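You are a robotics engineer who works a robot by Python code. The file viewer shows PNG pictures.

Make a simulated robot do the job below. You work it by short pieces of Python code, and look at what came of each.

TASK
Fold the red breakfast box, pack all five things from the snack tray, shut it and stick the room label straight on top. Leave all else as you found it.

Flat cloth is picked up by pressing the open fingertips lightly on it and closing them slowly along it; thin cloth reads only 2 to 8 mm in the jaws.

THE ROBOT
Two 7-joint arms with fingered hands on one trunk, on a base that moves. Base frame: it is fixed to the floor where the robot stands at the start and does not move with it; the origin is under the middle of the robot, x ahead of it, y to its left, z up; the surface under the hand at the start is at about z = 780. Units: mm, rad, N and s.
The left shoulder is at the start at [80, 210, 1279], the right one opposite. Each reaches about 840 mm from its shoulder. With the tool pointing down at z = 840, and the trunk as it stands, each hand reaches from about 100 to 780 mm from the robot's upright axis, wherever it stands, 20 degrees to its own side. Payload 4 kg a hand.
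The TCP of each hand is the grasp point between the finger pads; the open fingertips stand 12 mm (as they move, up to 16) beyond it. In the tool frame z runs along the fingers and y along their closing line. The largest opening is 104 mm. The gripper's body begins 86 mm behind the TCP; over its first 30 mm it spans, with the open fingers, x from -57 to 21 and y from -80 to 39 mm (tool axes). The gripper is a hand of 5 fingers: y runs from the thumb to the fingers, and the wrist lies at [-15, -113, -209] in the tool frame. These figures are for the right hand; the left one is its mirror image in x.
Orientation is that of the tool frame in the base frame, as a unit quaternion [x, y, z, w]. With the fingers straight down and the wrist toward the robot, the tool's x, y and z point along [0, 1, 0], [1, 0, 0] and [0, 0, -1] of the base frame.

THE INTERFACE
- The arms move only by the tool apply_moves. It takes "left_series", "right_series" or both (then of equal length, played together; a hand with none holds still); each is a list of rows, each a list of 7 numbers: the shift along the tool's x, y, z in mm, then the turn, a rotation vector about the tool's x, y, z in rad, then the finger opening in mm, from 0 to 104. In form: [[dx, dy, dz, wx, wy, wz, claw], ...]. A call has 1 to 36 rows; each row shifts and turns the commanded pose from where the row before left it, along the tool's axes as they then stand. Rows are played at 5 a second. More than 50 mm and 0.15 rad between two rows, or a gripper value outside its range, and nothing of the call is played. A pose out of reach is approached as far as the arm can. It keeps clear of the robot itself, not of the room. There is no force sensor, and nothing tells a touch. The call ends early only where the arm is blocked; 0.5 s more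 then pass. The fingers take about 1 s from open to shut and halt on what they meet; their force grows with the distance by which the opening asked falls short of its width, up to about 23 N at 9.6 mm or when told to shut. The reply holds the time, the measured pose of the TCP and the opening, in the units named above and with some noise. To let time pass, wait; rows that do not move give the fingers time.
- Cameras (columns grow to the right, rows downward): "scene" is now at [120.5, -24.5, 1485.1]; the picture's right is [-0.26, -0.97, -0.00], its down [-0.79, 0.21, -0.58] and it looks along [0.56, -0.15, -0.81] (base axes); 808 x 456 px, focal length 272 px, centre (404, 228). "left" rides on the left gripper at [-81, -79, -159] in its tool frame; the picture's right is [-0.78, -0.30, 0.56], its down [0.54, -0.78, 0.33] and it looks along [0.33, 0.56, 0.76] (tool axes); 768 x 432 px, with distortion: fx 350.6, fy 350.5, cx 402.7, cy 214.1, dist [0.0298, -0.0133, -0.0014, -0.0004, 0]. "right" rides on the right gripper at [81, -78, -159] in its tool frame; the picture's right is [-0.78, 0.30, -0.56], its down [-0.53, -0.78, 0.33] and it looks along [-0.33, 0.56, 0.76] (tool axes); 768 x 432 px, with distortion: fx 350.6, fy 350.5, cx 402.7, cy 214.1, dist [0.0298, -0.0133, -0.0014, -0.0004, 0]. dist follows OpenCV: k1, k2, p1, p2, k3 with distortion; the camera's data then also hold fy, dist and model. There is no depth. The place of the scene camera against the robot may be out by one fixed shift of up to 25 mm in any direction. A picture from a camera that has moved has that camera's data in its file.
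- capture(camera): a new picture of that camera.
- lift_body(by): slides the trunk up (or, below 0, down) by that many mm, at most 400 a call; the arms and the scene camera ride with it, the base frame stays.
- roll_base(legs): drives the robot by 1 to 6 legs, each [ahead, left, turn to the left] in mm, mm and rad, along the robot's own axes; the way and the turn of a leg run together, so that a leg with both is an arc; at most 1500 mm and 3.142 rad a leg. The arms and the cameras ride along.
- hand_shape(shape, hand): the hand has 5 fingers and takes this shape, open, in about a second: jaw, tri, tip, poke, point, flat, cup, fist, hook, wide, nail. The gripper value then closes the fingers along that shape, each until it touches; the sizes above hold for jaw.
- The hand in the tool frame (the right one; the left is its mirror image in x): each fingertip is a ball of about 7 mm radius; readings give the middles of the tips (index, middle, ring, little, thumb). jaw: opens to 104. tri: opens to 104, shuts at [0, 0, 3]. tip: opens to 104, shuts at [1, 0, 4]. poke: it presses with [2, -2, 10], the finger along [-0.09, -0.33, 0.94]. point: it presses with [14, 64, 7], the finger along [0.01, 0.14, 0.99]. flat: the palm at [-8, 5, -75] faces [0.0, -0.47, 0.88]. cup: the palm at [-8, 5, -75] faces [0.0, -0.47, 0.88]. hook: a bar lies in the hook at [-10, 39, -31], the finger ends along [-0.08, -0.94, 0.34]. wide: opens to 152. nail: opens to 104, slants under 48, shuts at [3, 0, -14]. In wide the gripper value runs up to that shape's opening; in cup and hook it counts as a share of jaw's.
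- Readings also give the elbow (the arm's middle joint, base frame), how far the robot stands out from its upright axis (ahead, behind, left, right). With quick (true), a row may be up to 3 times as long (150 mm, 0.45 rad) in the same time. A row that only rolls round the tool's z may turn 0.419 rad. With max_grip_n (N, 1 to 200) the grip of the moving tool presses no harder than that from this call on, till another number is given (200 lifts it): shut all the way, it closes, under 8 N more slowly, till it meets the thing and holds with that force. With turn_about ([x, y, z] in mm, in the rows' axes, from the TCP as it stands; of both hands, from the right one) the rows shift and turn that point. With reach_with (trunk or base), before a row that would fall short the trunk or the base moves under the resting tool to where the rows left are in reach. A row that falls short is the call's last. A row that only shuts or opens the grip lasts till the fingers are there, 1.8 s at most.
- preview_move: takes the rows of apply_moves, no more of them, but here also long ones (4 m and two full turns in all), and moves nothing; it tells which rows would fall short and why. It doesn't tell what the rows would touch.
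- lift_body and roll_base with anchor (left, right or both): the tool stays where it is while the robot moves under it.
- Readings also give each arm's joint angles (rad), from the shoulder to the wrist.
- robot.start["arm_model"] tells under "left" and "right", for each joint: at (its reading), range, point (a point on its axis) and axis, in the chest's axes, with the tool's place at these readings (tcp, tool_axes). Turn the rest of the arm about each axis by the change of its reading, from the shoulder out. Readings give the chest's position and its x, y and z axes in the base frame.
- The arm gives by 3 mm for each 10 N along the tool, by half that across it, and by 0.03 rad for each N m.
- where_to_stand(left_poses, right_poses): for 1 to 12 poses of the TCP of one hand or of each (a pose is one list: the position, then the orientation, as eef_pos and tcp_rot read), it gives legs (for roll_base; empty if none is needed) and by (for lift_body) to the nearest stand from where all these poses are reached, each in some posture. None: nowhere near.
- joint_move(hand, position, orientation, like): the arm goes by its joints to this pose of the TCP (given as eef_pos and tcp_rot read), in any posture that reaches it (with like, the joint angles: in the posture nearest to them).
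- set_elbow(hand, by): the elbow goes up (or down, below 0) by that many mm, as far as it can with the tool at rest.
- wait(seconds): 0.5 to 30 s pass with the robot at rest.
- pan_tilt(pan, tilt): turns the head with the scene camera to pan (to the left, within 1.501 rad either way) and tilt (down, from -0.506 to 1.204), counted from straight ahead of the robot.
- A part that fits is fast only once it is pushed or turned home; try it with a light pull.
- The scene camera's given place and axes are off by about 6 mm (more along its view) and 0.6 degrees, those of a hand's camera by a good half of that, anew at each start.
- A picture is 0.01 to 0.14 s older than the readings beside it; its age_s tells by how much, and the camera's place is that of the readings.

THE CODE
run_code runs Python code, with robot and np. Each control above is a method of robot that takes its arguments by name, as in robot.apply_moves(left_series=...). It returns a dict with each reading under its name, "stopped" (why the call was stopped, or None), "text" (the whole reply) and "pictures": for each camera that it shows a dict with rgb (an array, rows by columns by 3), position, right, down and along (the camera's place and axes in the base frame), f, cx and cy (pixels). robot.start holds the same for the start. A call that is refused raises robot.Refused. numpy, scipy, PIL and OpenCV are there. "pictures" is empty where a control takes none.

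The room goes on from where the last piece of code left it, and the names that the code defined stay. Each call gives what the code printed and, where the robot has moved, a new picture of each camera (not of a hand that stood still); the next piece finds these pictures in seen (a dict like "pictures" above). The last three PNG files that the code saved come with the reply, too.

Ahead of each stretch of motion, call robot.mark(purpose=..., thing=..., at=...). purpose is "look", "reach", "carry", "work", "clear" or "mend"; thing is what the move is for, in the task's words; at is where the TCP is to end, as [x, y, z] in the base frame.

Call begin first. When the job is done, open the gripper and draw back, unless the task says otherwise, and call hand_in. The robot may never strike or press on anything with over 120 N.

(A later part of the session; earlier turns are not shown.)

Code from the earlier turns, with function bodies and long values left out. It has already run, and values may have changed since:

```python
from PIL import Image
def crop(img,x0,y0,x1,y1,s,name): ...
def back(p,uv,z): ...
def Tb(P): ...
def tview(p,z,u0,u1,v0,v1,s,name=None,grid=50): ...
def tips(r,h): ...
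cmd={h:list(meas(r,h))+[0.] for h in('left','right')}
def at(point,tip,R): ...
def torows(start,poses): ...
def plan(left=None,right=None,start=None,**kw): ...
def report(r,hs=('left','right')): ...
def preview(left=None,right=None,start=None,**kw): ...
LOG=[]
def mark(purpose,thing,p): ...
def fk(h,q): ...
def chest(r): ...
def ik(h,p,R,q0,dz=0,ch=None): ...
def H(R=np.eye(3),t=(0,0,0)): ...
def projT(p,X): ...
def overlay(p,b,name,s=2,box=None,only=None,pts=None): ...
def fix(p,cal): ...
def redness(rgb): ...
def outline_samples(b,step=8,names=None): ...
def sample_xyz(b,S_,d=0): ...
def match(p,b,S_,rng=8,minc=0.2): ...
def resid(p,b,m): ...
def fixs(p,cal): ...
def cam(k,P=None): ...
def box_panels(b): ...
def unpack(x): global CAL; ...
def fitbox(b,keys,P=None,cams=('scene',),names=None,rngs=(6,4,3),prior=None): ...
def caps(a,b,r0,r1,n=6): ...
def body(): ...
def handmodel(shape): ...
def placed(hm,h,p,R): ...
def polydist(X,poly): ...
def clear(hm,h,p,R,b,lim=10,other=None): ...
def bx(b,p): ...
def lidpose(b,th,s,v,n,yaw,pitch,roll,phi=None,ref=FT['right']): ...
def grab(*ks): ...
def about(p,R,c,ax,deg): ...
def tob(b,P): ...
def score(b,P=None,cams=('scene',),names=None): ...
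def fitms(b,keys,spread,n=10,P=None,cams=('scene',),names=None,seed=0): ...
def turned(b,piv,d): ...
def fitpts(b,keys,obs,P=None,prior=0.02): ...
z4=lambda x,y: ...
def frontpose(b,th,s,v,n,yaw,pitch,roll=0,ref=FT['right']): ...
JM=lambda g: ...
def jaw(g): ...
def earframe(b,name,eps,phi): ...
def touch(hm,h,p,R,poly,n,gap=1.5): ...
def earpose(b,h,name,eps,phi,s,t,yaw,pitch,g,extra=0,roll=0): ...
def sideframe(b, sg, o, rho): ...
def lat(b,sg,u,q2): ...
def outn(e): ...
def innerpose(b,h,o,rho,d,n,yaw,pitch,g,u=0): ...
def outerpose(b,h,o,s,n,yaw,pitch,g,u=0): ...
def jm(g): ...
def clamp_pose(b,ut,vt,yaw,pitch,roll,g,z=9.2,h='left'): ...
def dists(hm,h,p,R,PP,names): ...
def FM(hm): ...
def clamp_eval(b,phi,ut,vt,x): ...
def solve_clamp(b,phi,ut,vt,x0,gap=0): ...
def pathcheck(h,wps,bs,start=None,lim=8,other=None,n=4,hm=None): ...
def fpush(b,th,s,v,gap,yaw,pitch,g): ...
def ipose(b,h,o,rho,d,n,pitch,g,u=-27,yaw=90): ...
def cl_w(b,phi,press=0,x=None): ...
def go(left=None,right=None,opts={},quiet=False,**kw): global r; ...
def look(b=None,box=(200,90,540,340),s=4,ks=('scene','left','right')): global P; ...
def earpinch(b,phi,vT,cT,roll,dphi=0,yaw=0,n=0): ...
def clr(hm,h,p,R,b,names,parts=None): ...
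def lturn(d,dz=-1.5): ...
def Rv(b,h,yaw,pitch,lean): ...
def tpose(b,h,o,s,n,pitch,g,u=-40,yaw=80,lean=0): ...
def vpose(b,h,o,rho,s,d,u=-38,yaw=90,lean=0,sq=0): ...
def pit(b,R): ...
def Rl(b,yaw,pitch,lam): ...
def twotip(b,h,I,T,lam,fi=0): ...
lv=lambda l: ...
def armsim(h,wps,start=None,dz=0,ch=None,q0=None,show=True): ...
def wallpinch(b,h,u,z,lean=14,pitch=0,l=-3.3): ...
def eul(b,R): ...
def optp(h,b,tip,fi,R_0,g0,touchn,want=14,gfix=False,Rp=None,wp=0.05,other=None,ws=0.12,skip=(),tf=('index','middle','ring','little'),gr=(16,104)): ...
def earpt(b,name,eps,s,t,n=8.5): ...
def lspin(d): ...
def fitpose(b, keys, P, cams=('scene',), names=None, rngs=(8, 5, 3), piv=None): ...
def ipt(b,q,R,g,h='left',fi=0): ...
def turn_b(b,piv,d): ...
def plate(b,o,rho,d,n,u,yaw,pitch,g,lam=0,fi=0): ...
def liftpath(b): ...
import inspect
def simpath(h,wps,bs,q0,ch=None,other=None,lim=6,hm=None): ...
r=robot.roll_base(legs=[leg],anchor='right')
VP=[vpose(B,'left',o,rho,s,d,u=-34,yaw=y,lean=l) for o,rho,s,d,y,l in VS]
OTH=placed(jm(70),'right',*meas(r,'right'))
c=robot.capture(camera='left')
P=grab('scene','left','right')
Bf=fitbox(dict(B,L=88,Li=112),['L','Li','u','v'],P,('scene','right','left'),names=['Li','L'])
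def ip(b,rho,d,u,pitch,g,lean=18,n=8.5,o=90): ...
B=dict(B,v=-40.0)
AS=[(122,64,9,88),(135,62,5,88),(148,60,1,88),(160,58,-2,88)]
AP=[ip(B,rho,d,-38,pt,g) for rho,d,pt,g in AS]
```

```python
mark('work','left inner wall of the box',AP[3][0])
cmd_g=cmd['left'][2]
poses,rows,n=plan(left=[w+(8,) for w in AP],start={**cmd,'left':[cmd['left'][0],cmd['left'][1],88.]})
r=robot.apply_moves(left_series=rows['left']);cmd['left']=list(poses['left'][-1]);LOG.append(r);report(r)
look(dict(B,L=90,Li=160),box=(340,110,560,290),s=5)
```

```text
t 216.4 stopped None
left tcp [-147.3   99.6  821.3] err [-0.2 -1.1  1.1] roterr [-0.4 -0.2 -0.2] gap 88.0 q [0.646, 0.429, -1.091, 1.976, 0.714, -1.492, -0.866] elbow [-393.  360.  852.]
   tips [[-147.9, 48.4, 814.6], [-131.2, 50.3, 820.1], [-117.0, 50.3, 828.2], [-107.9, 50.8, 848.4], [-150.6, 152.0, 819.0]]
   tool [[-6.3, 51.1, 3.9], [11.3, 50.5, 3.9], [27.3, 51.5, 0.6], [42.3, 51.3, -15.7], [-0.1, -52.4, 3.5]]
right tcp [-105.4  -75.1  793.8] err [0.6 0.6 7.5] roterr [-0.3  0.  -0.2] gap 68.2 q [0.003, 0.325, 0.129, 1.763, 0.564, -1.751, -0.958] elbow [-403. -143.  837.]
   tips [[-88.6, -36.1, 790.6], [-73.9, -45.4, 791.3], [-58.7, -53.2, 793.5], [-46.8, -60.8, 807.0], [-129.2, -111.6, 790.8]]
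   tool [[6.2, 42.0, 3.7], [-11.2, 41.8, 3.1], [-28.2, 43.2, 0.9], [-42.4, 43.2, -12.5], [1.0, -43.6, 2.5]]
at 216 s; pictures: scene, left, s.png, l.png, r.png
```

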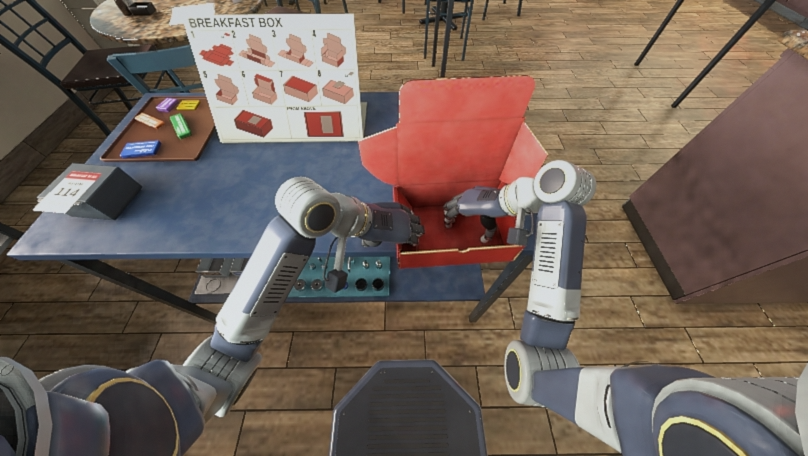

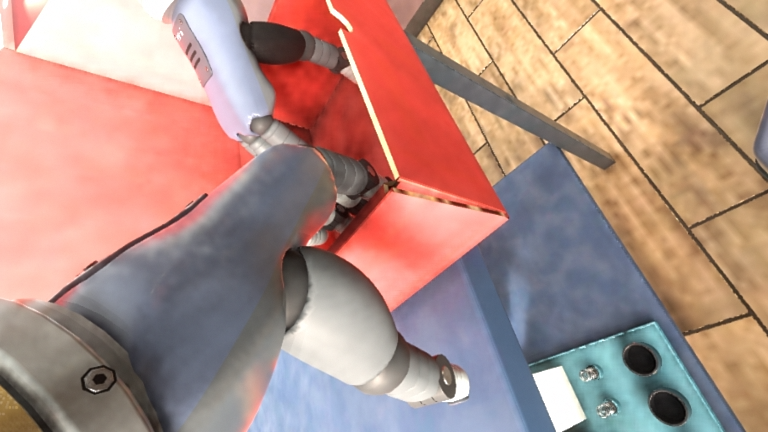

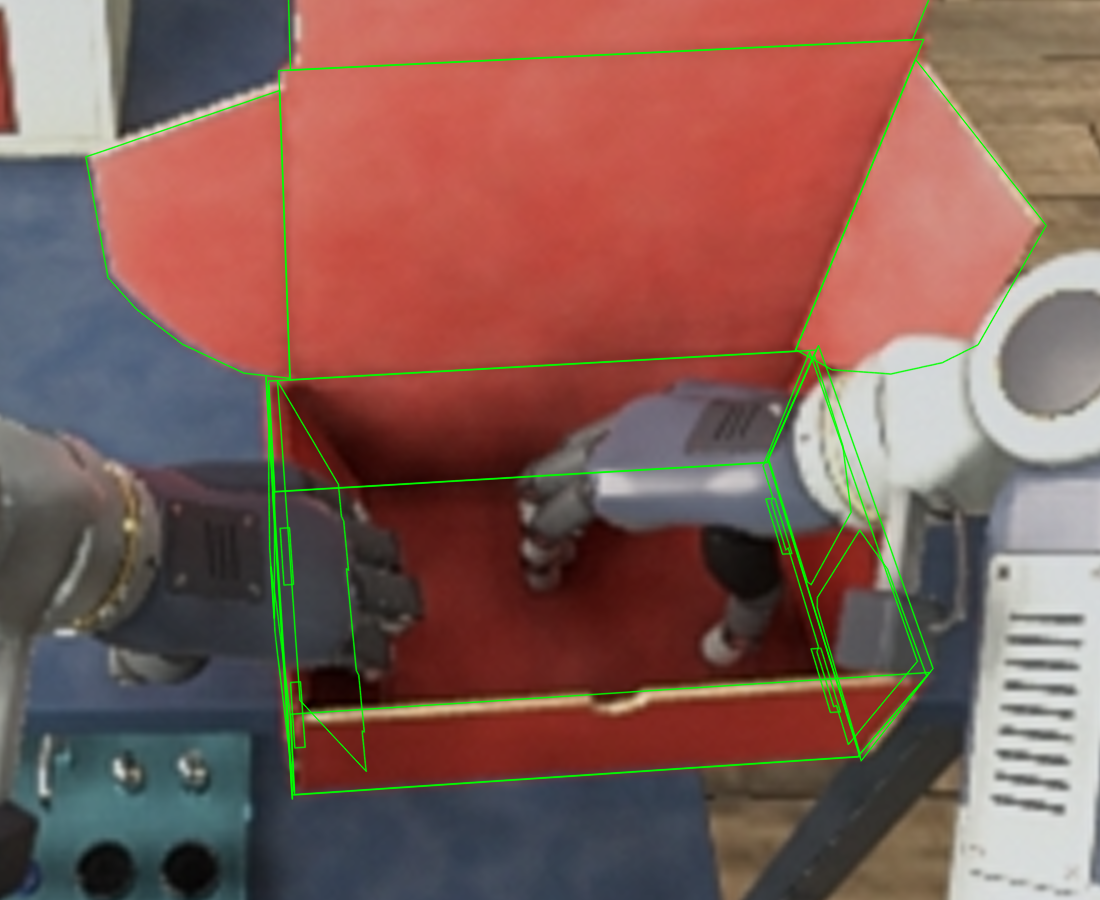

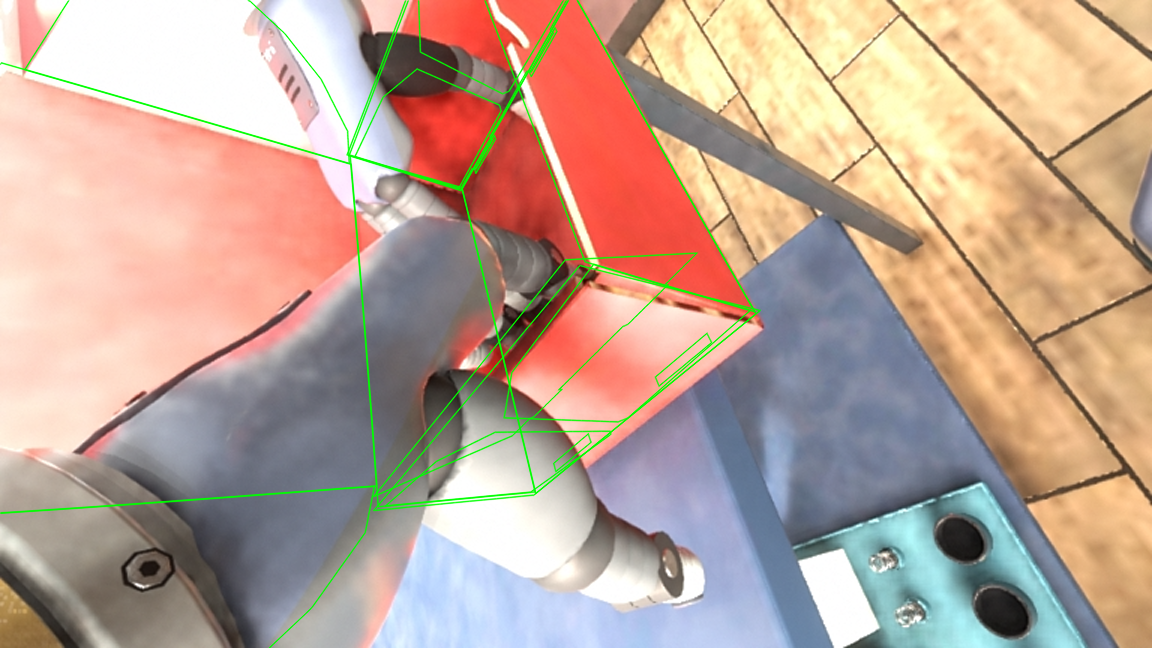

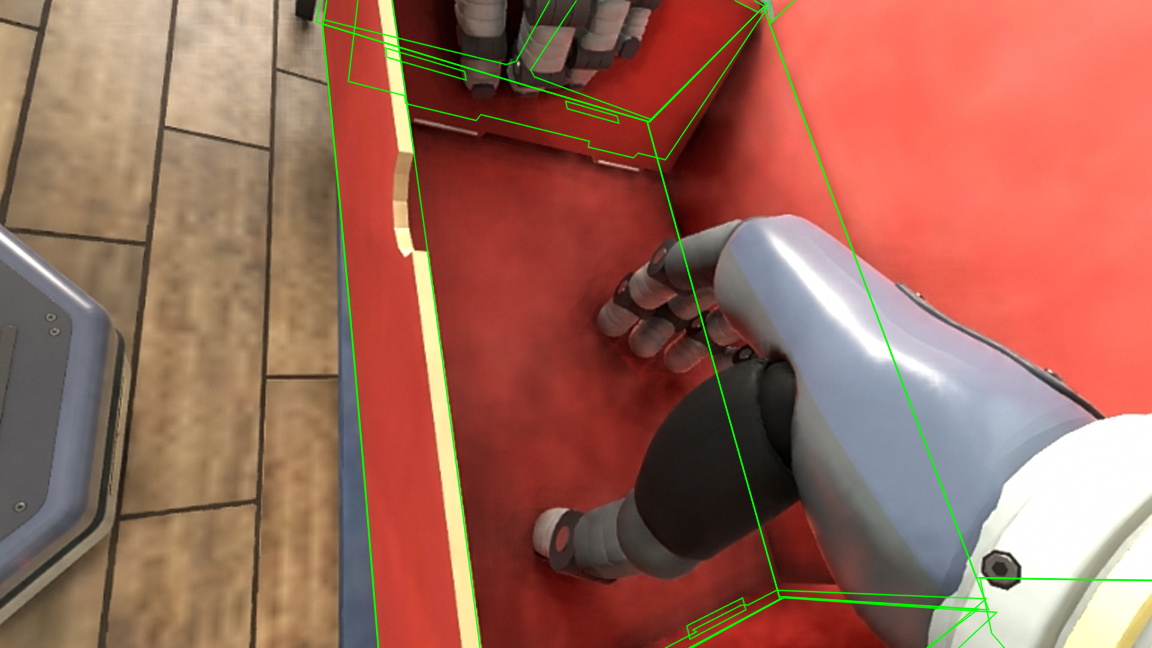

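```python
B=dict(B,v=-40.5,L=90,Li=170)
p1,R1=wallpinch(B,'left',-35,33,18,0,l=0.0)
p2,R2=wallpinch(B,'left',-35,32,18,4,l=-3.0)
print(p1.round(),p2.round(),clear(jm(18),'left',p2,R2,B,10,OTH))
mark('work','left inner wall of the box',p2)
go(left=[(p1,R1,38,10,4),(p2,R2,0,10,4),(p2,R2,0,10,2)])
look(B,box=(340,110,560,290),s=5,ks=('scene','left'))
Image.fromarray(P['right']['rgb']).crop((230,0,560,150)).resize((1320,600),Image.BICUBIC).save('r.png')
```

```text
[-146.   82.  814.] [-146.   79.  813.] ['palm/F 10', 'thumb/FL 4', 'thumb/L 5', 'index/Li -4']
rows 10
t 218.9 stopped None
left tcp [-145.7   78.4  814.4] err [ 0.5 -0.6  1.1] roterr [0.  0.1 0.1] gap 40.2 q [0.646, 0.387, -1.084, 1.93, 0.775, -1.408, -0.942] elbow [-403.  353.  849.]
   tips [[-148.5, 49.2, 811.0], [-132.8, 51.8, 816.8], [-118.8, 55.7, 824.3], [-108.6, 55.7, 840.4], [-146.1, 100.6, 810.7]]
   tool [[-5.4, 28.8, 3.8], [11.4, 27.2, 3.0], [27.3, 24.4, 0.1], [41.9, 25.8, -12.0], [-0.2, -22.4, 2.3]]
at 219 s; pictures: scene, left, s.png, l.png, r.png
```

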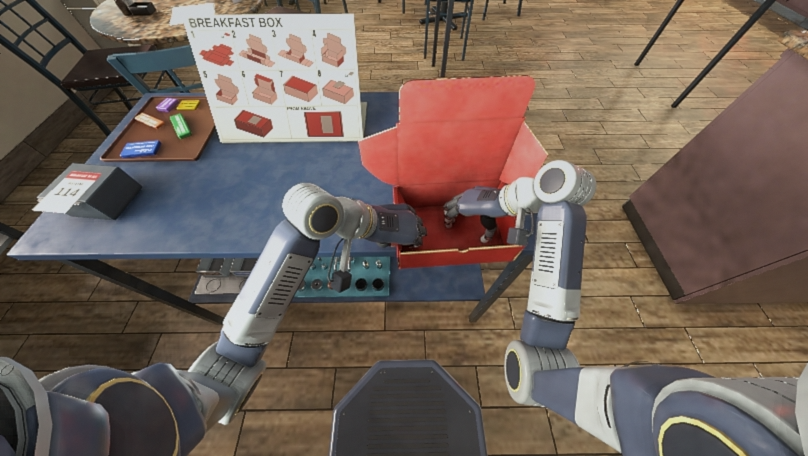

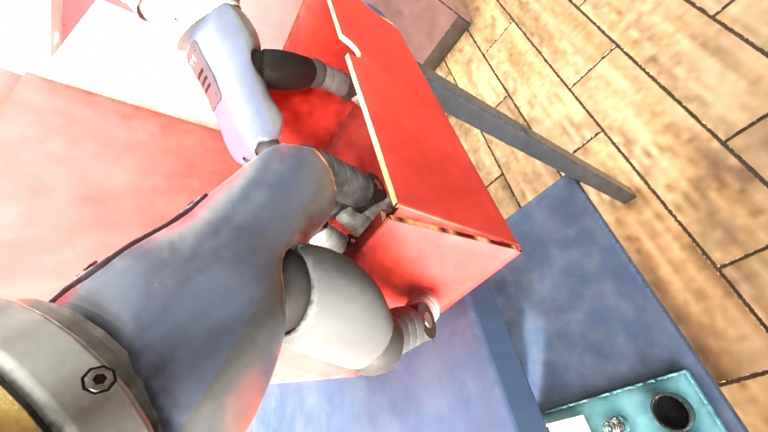

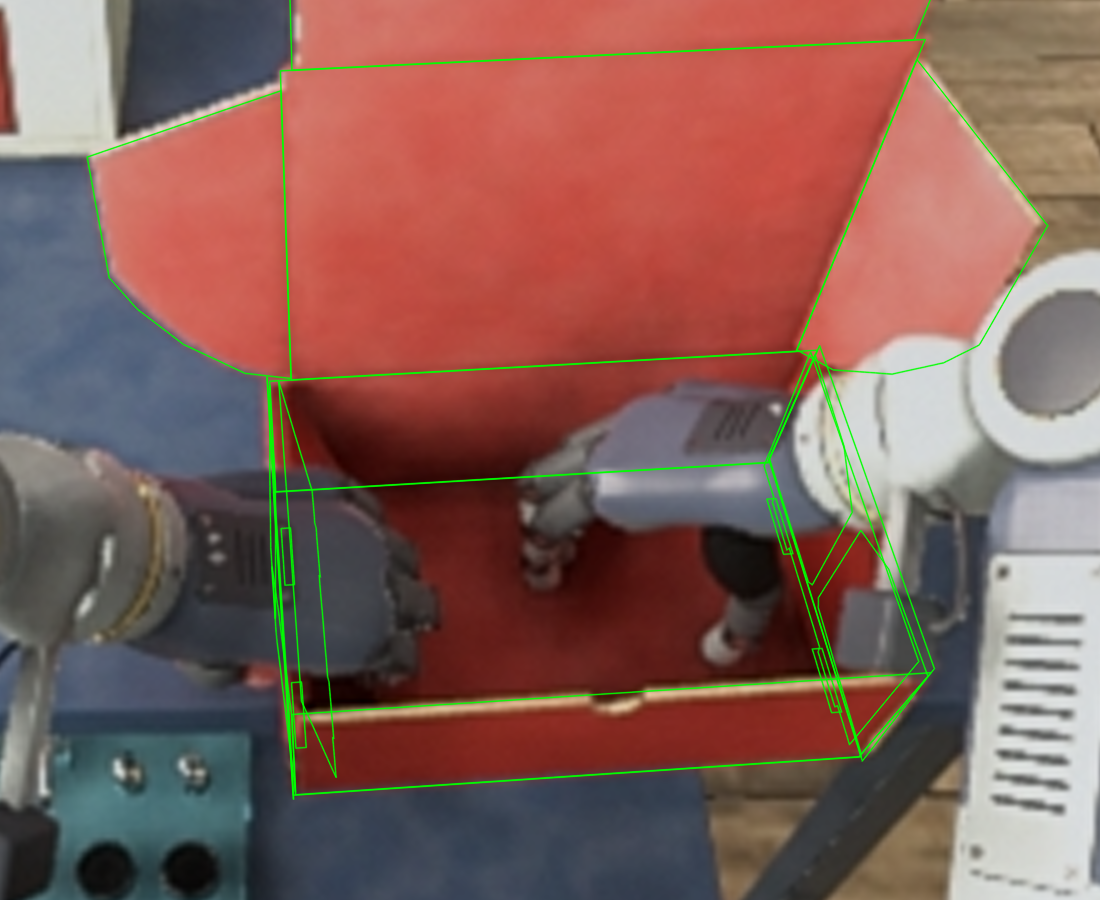

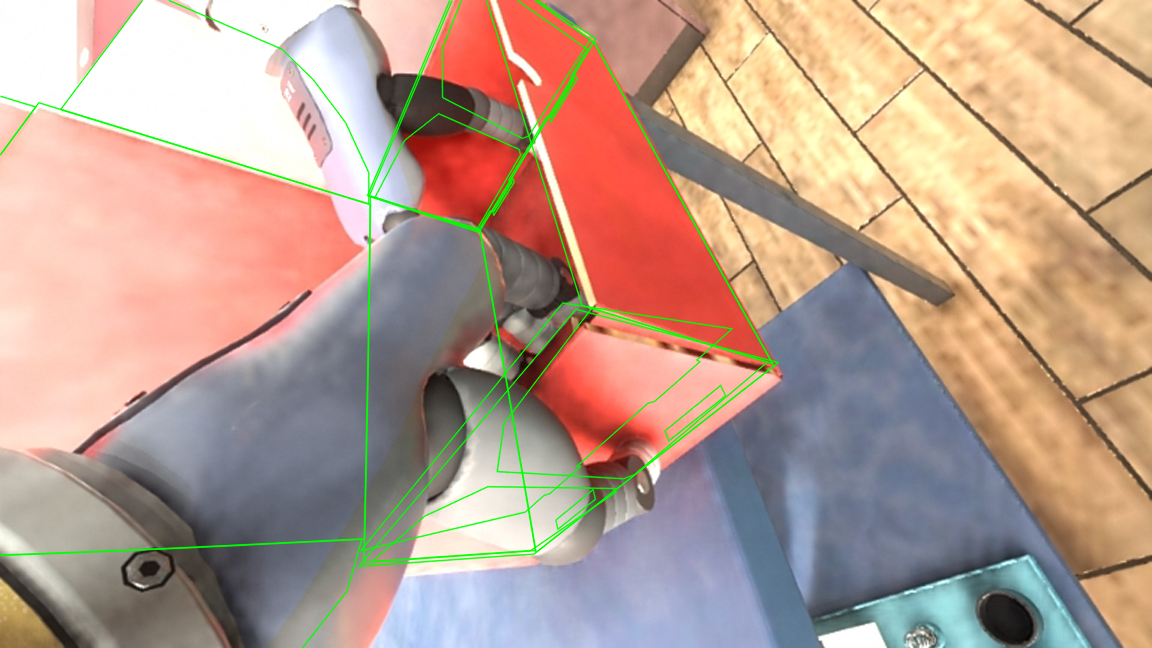

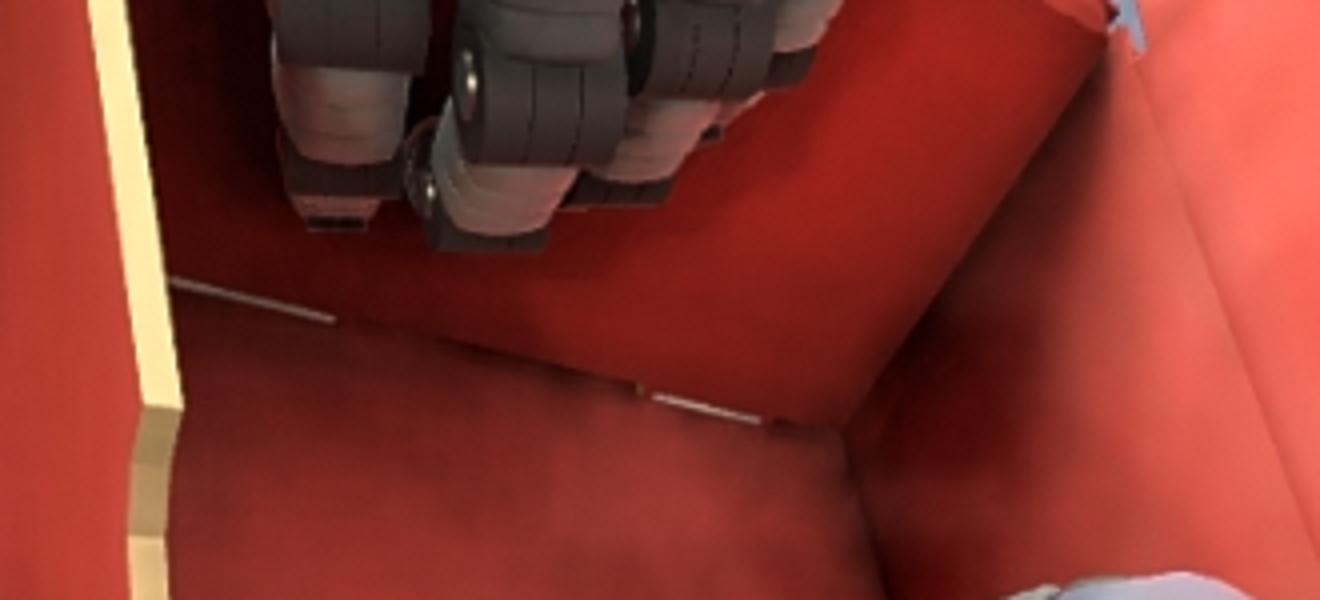

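```python
p3,R3=wallpinch(B,'left',-35,34,18,19,l=-2.0)
print(clear(jm(20),'left',p3,R3,B,10,OTH))
go(left=[(p3,R3,0,10,5),(p3,R3,0,10,2)])
def lk(b=None):
    look(b or B,box=(340,110,560,290),s=5,ks=('left',))
    Image.fromarray(P['right']['rgb']).crop((230,0,560,150)).resize((1320,600),Image.BICUBIC).save('r.png')
    print([tob(B,t).round(1).tolist() for t in tips(r,'left')])
lk();report(r,['right'])
```

```text
['thumb/FL 4', 'thumb/L 6', 'index/Li -3']
rows 7
t 220.9 stopped None
left tcp [-146.9   81.6  815.6] err [-0.7  1.5  0.3] roterr [ 0.2 -0.3 -0.1] gap 22.1 q [0.815, 0.246, -1.025, 1.869, 1.045, -1.375, -1.29] elbow [-446.  334.  834.]
   tips [[-152.9, 62.8, 815.6], [-137.3, 65.3, 821.1], [-122.7, 67.0, 829.4], [-111.7, 71.4, 845.0], [-147.6, 92.8, 810.2]]
   tool [[-6.6, 18.1, 3.8], [10.0, 16.7, 3.1], [26.5, 16.9, -0.3], [42.1, 16.9, -12.2], [-1.7, -12.3, 1.2]]
[[-42.6, 106.1, 34.3], [-26.9, 107.6, 39.8], [-12.3, 108.4, 48.1], [-1.0, 112.2, 63.7], [-35.6, 135.6, 28.9]]
t 220.9 stopped None
right tcp [-105.3  -74.9  793.8] err [0.7 0.8 7.5] roterr [-0.3  0.  -0.2] gap 68.9 q [0.005, 0.325, 0.131, 1.763, 0.564, -1.751, -0.96] elbow [-403. -143.  837.]
   tips [[-88.4, -35.9, 790.6], [-74.5, -45.4, 791.7], [-58.6, -53.0, 793.5], [-46.6, -60.7, 807.0], [-129.3, -112.5, 791.1]]
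   tool [[6.2, 42.0, 3.7], [-10.6, 41.3, 2.6], [-28.2, 43.2, 0.9], [-42.4, 43.2, -12.5], [0.6, -44.6, 2.1]]
at 222 s; pictures: scene, left, l.png, r.png
```

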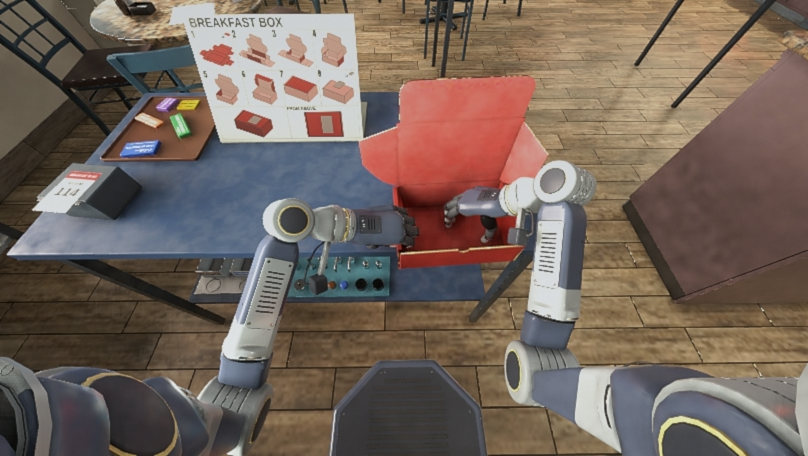

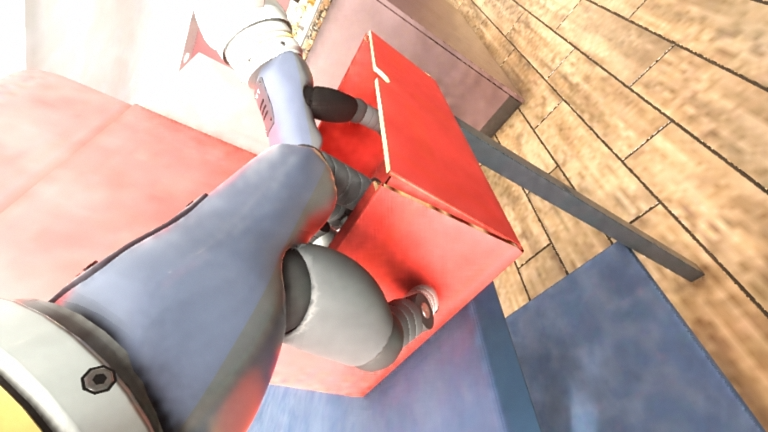

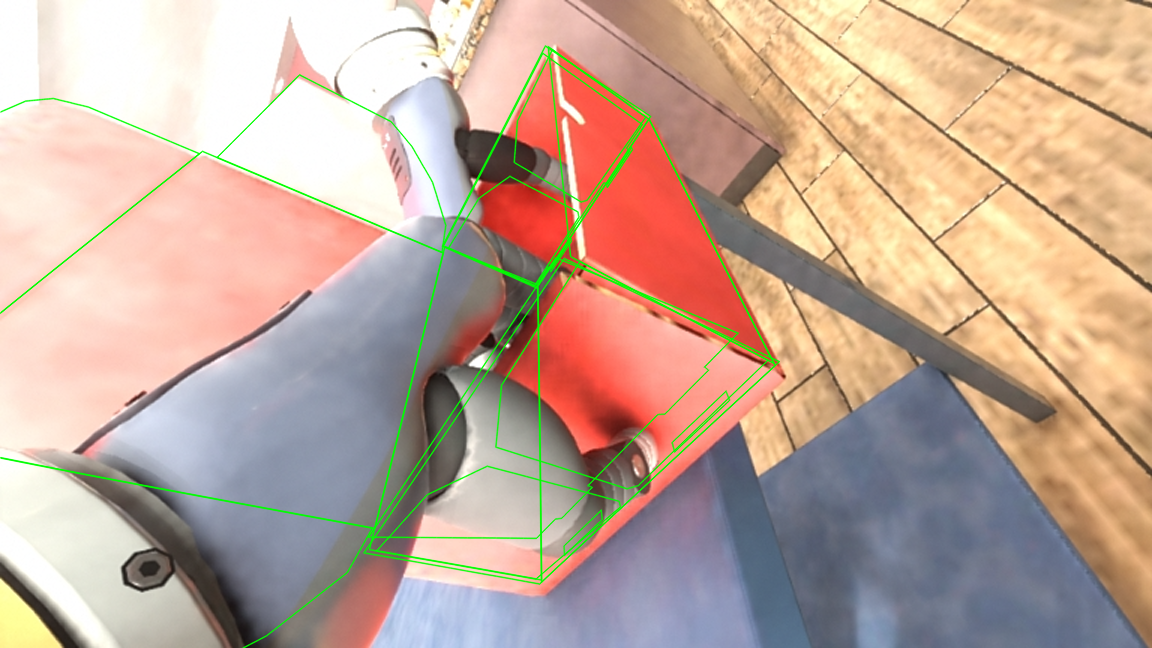

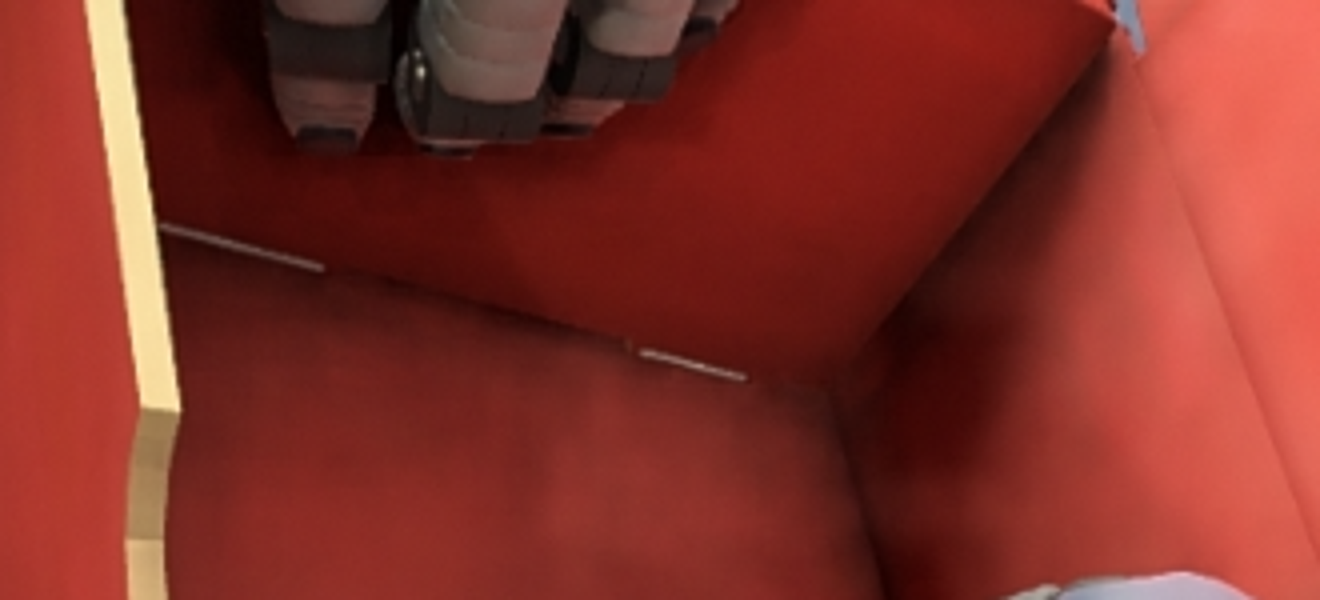

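```python
c=cam('right',P)
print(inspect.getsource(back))
for uv in [(311,67),(416.5,94.5),(390,88),(312,52),(416,80),(380,70)]:
    X=back(c,uv,B['z']+2.5);print(uv,tob(B,Tb(X) if abs(X[1])>400 else X).round(1))
for x in LOG[-22:]:
    print(x['time_s'],x['right_finger_gap'],[t[1] for t in x['right_fingertips']],x['right_eef_pos'][2])
print({k:v for k,v in [(k,(tob(B,v[0]).round(1),tob(B,v[2]).round(1))) for k,v in box_panels(B).items() if k.startswith('slot')]})
```

```text
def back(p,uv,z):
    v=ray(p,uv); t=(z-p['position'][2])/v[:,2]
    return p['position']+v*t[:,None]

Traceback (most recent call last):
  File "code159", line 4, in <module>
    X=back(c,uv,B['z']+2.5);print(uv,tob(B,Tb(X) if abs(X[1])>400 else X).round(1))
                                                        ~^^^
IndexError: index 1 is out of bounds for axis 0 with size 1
at 222 s; pictures: none, as the robot has not moved
```

```python
def bk(c,uv,z): return Tb(back(c,uv,z)[0])
for uv in [(311,67),(416.5,94.5),(390,88),(312,52),(416,80),(380,70)]:
    print(uv,tob(B,bk(c,uv,B['z']+2.5)).round(1))
for x in LOG[-26:]:
    print(x['time_s'],x['right_finger_gap'],[t[1] for t in x['right_fingertips']],x['right_eef_pos'][2])
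print({k:v for k,v in [(k,(tob(B,v[0]).round(1),tob(B,v[2]).round(1))) for k,v in box_panels(B).items() if k.startswith('slot')]})
```

```text
(311, 67) [-28.6 104.6   2.5]
(416.5, 94.5) [ 57.9 104.3   2.5]
(390, 88) [ 32.4 104.1   2.5]
(312, 52) [-26.1 117.    2.5]
(416, 80) [ 61.5 118.7   2.5]
(380, 70) [ 26.9 118.4   2.5]
147.7 75.6 [46.5, 44.7, 42.7, 44.7, -39.9] 864.5
151.4 83.7 [48.0, 46.6, 50.5, 51.2, -35.8] 873.1
152.9 79.8 [46.4, 47.2, 47.6, 48.2, -48.7] 859.1
157.1 36.8 [28.7, 27.6, 22.9, 25.1, -20.3] 831.8
159.5 25.9 [19.9, 19.8, 18.1, 19.3, -12.7] 819.0
160.6 22.2 [19.8, 20.3, 17.6, 17.4, -12.4] 821.8
161.9 25.4 [19.4, 18.8, 17.2, 16.0, -17.3] 813.8
163.6 23.1 [19.1, 18.8, 18.4, 15.8, -11.4] 812.0
166.8 15.4 [11.8, 12.3, 12.3, 14.6, -7.3] 816.4
168.0 15.0 [10.9, 10.7, 11.0, 13.1, -8.5] 812.6
169.6 16.3 [11.7, 11.9, 11.6, 14.3, -9.1] 802.2
170.7 13.9 [10.4, 10.8, 10.3, 14.3, -9.4] 794.6
171.6 15.4 [10.5, 12.0, 11.9, 13.7, -7.4] 792.2
173.6 13.4 [10.9, 11.6, 12.6, 13.8, -8.3] 802.4
177.7 10.2 [10.9, 10.7, 11.9, 11.7, -8.3] 801.4
184.0 10.7 [10.9, 10.7, 10.9, 10.6, -6.9] 801.9
187.1 10.6 [12.1, 12.1, 10.9, 10.6, -7.2] 803.5
189.8 70.3 [41.4, 42.1, 43.2, 42.9, -43.1] 824.7
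201.2 71.3 [41.4, 42.1, 43.2, 43.2, -44.4] 793.8
204.2 70.5 [41.8, 42.1, 43.2, 43.2, -44.4] 794.1
205.5 68.1 [42.0, 41.8, 43.2, 43.2, -43.8] 793.8
208.7 68.7 [42.0, 41.8, 43.2, 43.2, -43.8] 793.8
210.9 68.7 [42.0, 41.8, 43.2, 43.2, -43.8] 793.8
216.4 68.2 [42.0, 41.8, 43.2, 43.2, -43.6] 793.8
218.9 68.2 [42.0, 41.8, 43.2, 43.2, -43.6] 793.8
220.9 68.9 [42.0, 41.3, 43.2, 43.2, -44.6] 793.8
{'slot0': (array([ 26.3, 117.8,   0. ]), array([ 59.1, 122.3,   0. ])), 'slot1': (array([-26.3, 117.8,   0. ]), array([-59.1, 122.3,   0. ])), 'slot2': (array([  26.3, -117.8,    0. ]), array([  59.1, -122.3,    0. ])), 'slot3': (array([ -26.3, -117.8,    0. ]), array([ -59.1, -122.3,    0. ]))}
at 222 s; pictures: none, as the robot has not moved
```

```python
Bq=dict(B,Li=172)
for pt,ln in [(19,18),(27,18),(27,33),(33,26),(6,33)]:
    p,R=wallpinch(B,'left',-35,35,ln,pt,l=-1.5);hm=jm(16);S_=placed(hm,'left',p,R);L_=np.array([tob(B,s[:3]) for s in S_])
    o=[]
    for n in sorted(set(hm[0])):
        idx=[i for i,x in enumerate(hm[0]) if x==n]
        dd=[]
        for i in idx:
            u_,v_,z_=L_[i];l_=v_-124.8
            dl=max(-9-l_,l_-4.5,0);dz=max(z_-87,0);du=max(abs(u_)-81,0);dd.append(np.sqrt(dl**2+dz**2+du**2)-S_[i,3])
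        o.append('%s %s'%(n,np.round(dd).astype(int).tolist()[:8] if n in('index','middle','ring','little','thumb') else round(min(dd))))
    print(pt,ln,o,clear(hm,'left',p,R,B,6,OTH));q,e,el=ik('left',p,R,np.array(r['left_joint angles']));print('  ',e.round(1),q.round(2))
```

```text
19 18 ['cam 122', 'flange 59', 'index [5, -1, 2, 8, 15, 15, 12, 9]', 'little [26, 20, 14, 9, 6, 6, 1, -1]', 'middle [13, 6, 5, 10, 16, 16, 13, 10]', 'palm 3', 'ring [20, 13, 8, 9, 14, 14, 12, 9]', 'thenar 29', 'thumb [32, 25, 19, 13, 7, 1]', 'wrist 141'] ['thumb/FL 3', 'thumb/L 4', 'index/Li -5']
   0.0 [ 0.81  0.25 -1.02  1.86  1.05 -1.37 -1.28]
27 18 ['cam 129', 'flange 66', 'index [5, -1, -6, 1, 9, 9, 7, 6]', 'little [27, 20, 15, 9, 4, 4, -2, -6]', 'middle [13, 6, 0, 3, 10, 10, 8, 6]', 'palm 3', 'ring [20, 13, 7, 4, 8, 8, 6, 5]', 'thenar 32', 'thumb [35, 28, 21, 14, 7, -1]', 'wrist 148'] ['thumb/FL 1', 'index/L 2', 'little/Li -5']
   0.0 [ 0.86  0.21 -0.98  1.79  1.21 -1.38 -1.44]
27 33 ['cam 127', 'flange 64', 'index [-4, -10, -6, 1, 9, 9, 7, 6]', 'little [28, 23, 18, 13, 8, 8, 3, -3]', 'middle [7, 1, -3, 3, 10, 10, 8, 6]', 'palm -6', 'ring [18, 12, 6, 4, 8, 8, 6, 5]', 'thenar 32', 'thumb [35, 28, 21, 14, 7, -1]', 'wrist 144'] ['index/F -4', 'index/FL -3', 'index/L -5', 'index/Li -9']
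   0.0 [ 0.91 -0.   -0.93  1.88  1.1  -1.38 -1.78]
33 26 ['cam 134', 'flange 70', 'index [1, -6, -10, -4, 4, 4, 3, 2]', 'little [29, 23, 17, 12, 8, 8, 2, -4]', 'middle [10, 4, -2, -3, 5, 5, 4, 3]', 'palm -1', 'ring [20, 13, 7, 2, 4, 4, 2, 1]', 'thenar 34', 'thumb [37, 30, 22, 14, 6, -2]', 'wrist 152'] ['index/F 4', 'index/FL -2', 'index/L -4', 'index/Li -9']
   0.0 [ 0.92  0.1  -0.95  1.77  1.28 -1.4  -1.71]
6 33 ['cam 107', 'flange 44', 'index [5, 10, 14, 19, 23, 23, 19, 14]', 'little [28, 22, 18, 15, 15, 15, 11, 8]', 'middle [12, 13, 16, 20, 24, 24, 19, 15]', 'palm -5', 'ring [19, 16, 16, 19, 23, 23, 19, 15]', 'thenar 20', 'thumb [23, 19, 15, 11, 6, 2]', 'wrist 124'] ['palm/F -6', 'palm/FL 3', 'palm/L 0', 'index/Li -6']
   0.0 [ 0.78  0.05 -1.09  2.05  0.56 -1.31 -1.34]
at 222 s; pictures: none, as the robot has not moved
```

```python
pa,Ra=wallpinch(B,'left',-33,27,16,-4,l=-4.0)
pb,Rb=wallpinch(B,'left',-33,32,16,16,l=-1.0)
mark('work','left inner wall of the box',pb)
go(left=[(cmd['left'][0],cmd['left'][1],25,10,1),(pa,Ra,25,10,3)],quiet=True)
go(left=[(pa,Ra,0,10,1)])
go(left=[(pb,Rb,0,10,6),(pb,Rb,0,10,1)])
lk();report(r,['right'])
```

```text
rows 1
t 224.2 stopped None
left tcp [-144.6   77.   809.1] err [-0.5 -1.2  0.8] roterr [0.1 0.1 0.1] gap 21.1 q [0.529, 0.51, -1.105, 1.894, 0.705, -1.471, -0.756] elbow [-364.  361.  859.]
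   tips [[-148.3, 60.6, 804.0], [-131.8, 62.5, 807.6], [-116.5, 65.9, 815.0], [-105.2, 63.2, 831.6], [-145.4, 92.3, 809.0]]
   tool [[-5.9, 16.3, 2.5], [11.1, 15.5, 3.6], [28.0, 12.9, 0.9], [43.2, 15.3, -12.2], [0.2, -15.3, 1.2]]
rows 7
t 226.0 stopped None
left tcp [-143.9   79.9  812. ] err [ 0.4 -1.2 -1.3] roterr [ 0.5  0.3 -0.6] gap 9.4 q [0.775, 0.312, -1.04, 1.854, 1.026, -1.381, -1.19] elbow [-429.  344.  839.]
   tips [[-147.7, 70.2, 809.9], [-132.1, 70.2, 814.8], [-118.3, 70.7, 822.6], [-105.7, 73.7, 836.7], [-144.5, 87.9, 809.7]]
   tool [[-4.7, 8.9, 3.4], [11.6, 9.8, 3.1], [27.1, 10.9, -0.5], [43.1, 11.3, -10.9], [-0.8, -8.3, -0.1]]
[[-37.1, 113.1, 28.6], [-21.5, 112.1, 33.5], [-7.6, 111.9, 41.3], [5.1, 114.1, 55.4], [-32.8, 130.6, 28.4]]
t 226.0 stopped None
right tcp [-104.3  -76.2  795.1] err [ 1.8 -0.6  8.8] roterr [-0.1 -0.1 -0.1] gap 68.8 q [0.005, 0.325, 0.131, 1.765, 0.567, -1.751, -0.96] elbow [-403. -143.  835.]
   tips [[-87.4, -37.2, 792.1], [-73.3, -47.5, 793.4], [-57.6, -54.3, 795.0], [-45.6, -61.9, 808.5], [-129.1, -114.4, 792.8]]
   tool [[6.2, 42.0, 3.7], [-11.3, 40.7, 2.4], [-28.2, 43.2, 0.9], [-42.4, 43.2, -12.5], [1.1, -45.6, 1.5]]
at 226 s; pictures: scene, left, l.png, r.png
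```

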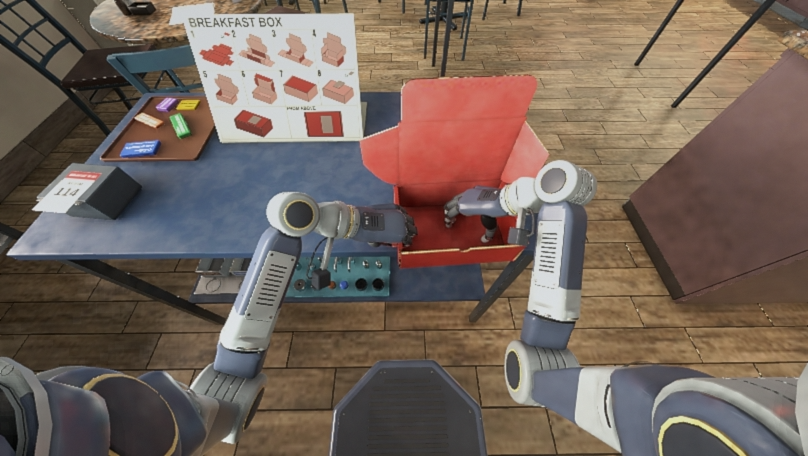

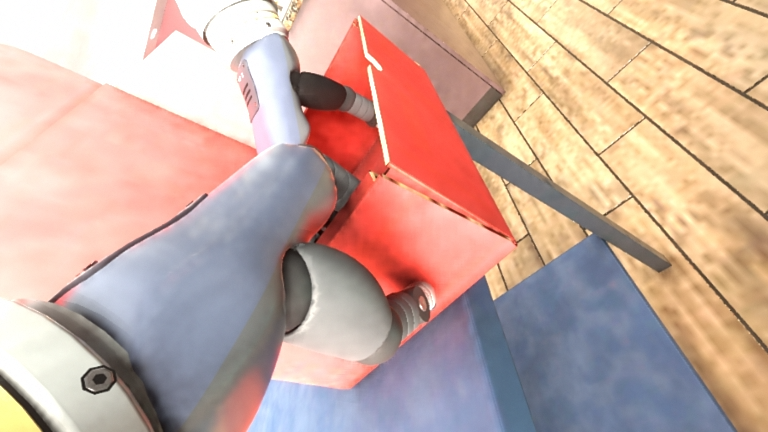

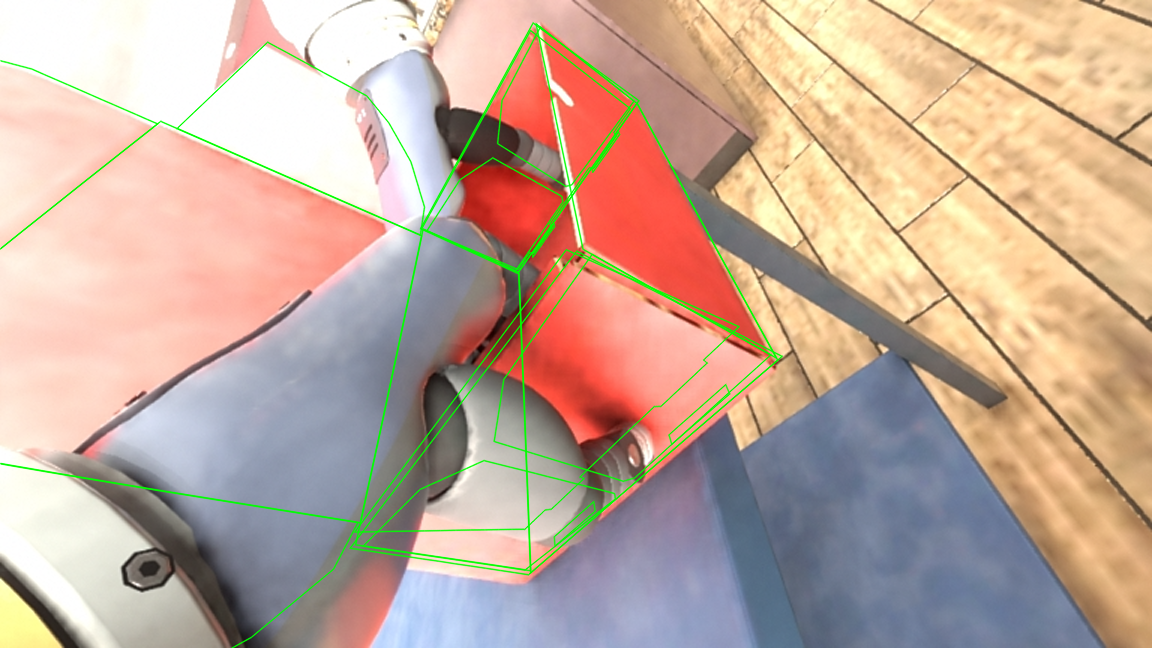

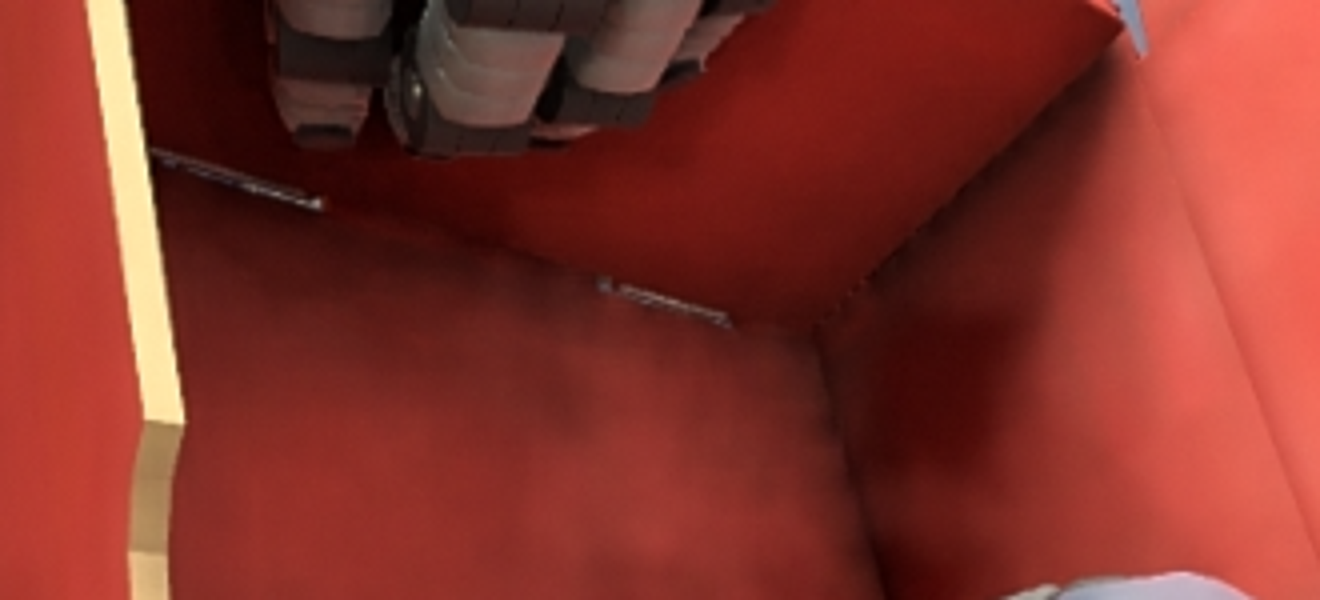

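```python
P=grab('scene');c=cam('scene',P);PS1=c
tview(c,795,-160,520,400,1000,1.6,'t.png')
crop(P['scene']['rgb'],20,80,240,240,6,'c.png')
print(Tb(c['position']))
print({k:r[k] for k in r if 'stand' in k or 'out' in k})
```

```text
[-431.27439113   68.28305209 1325.29028121]
{"left joints allow a turn about the tool's z of": [4.014, -0.873], 'stands out': [523.0, 270.0, 342.0, 296.0]}
at 226 s; pictures: t.png, c.png
```

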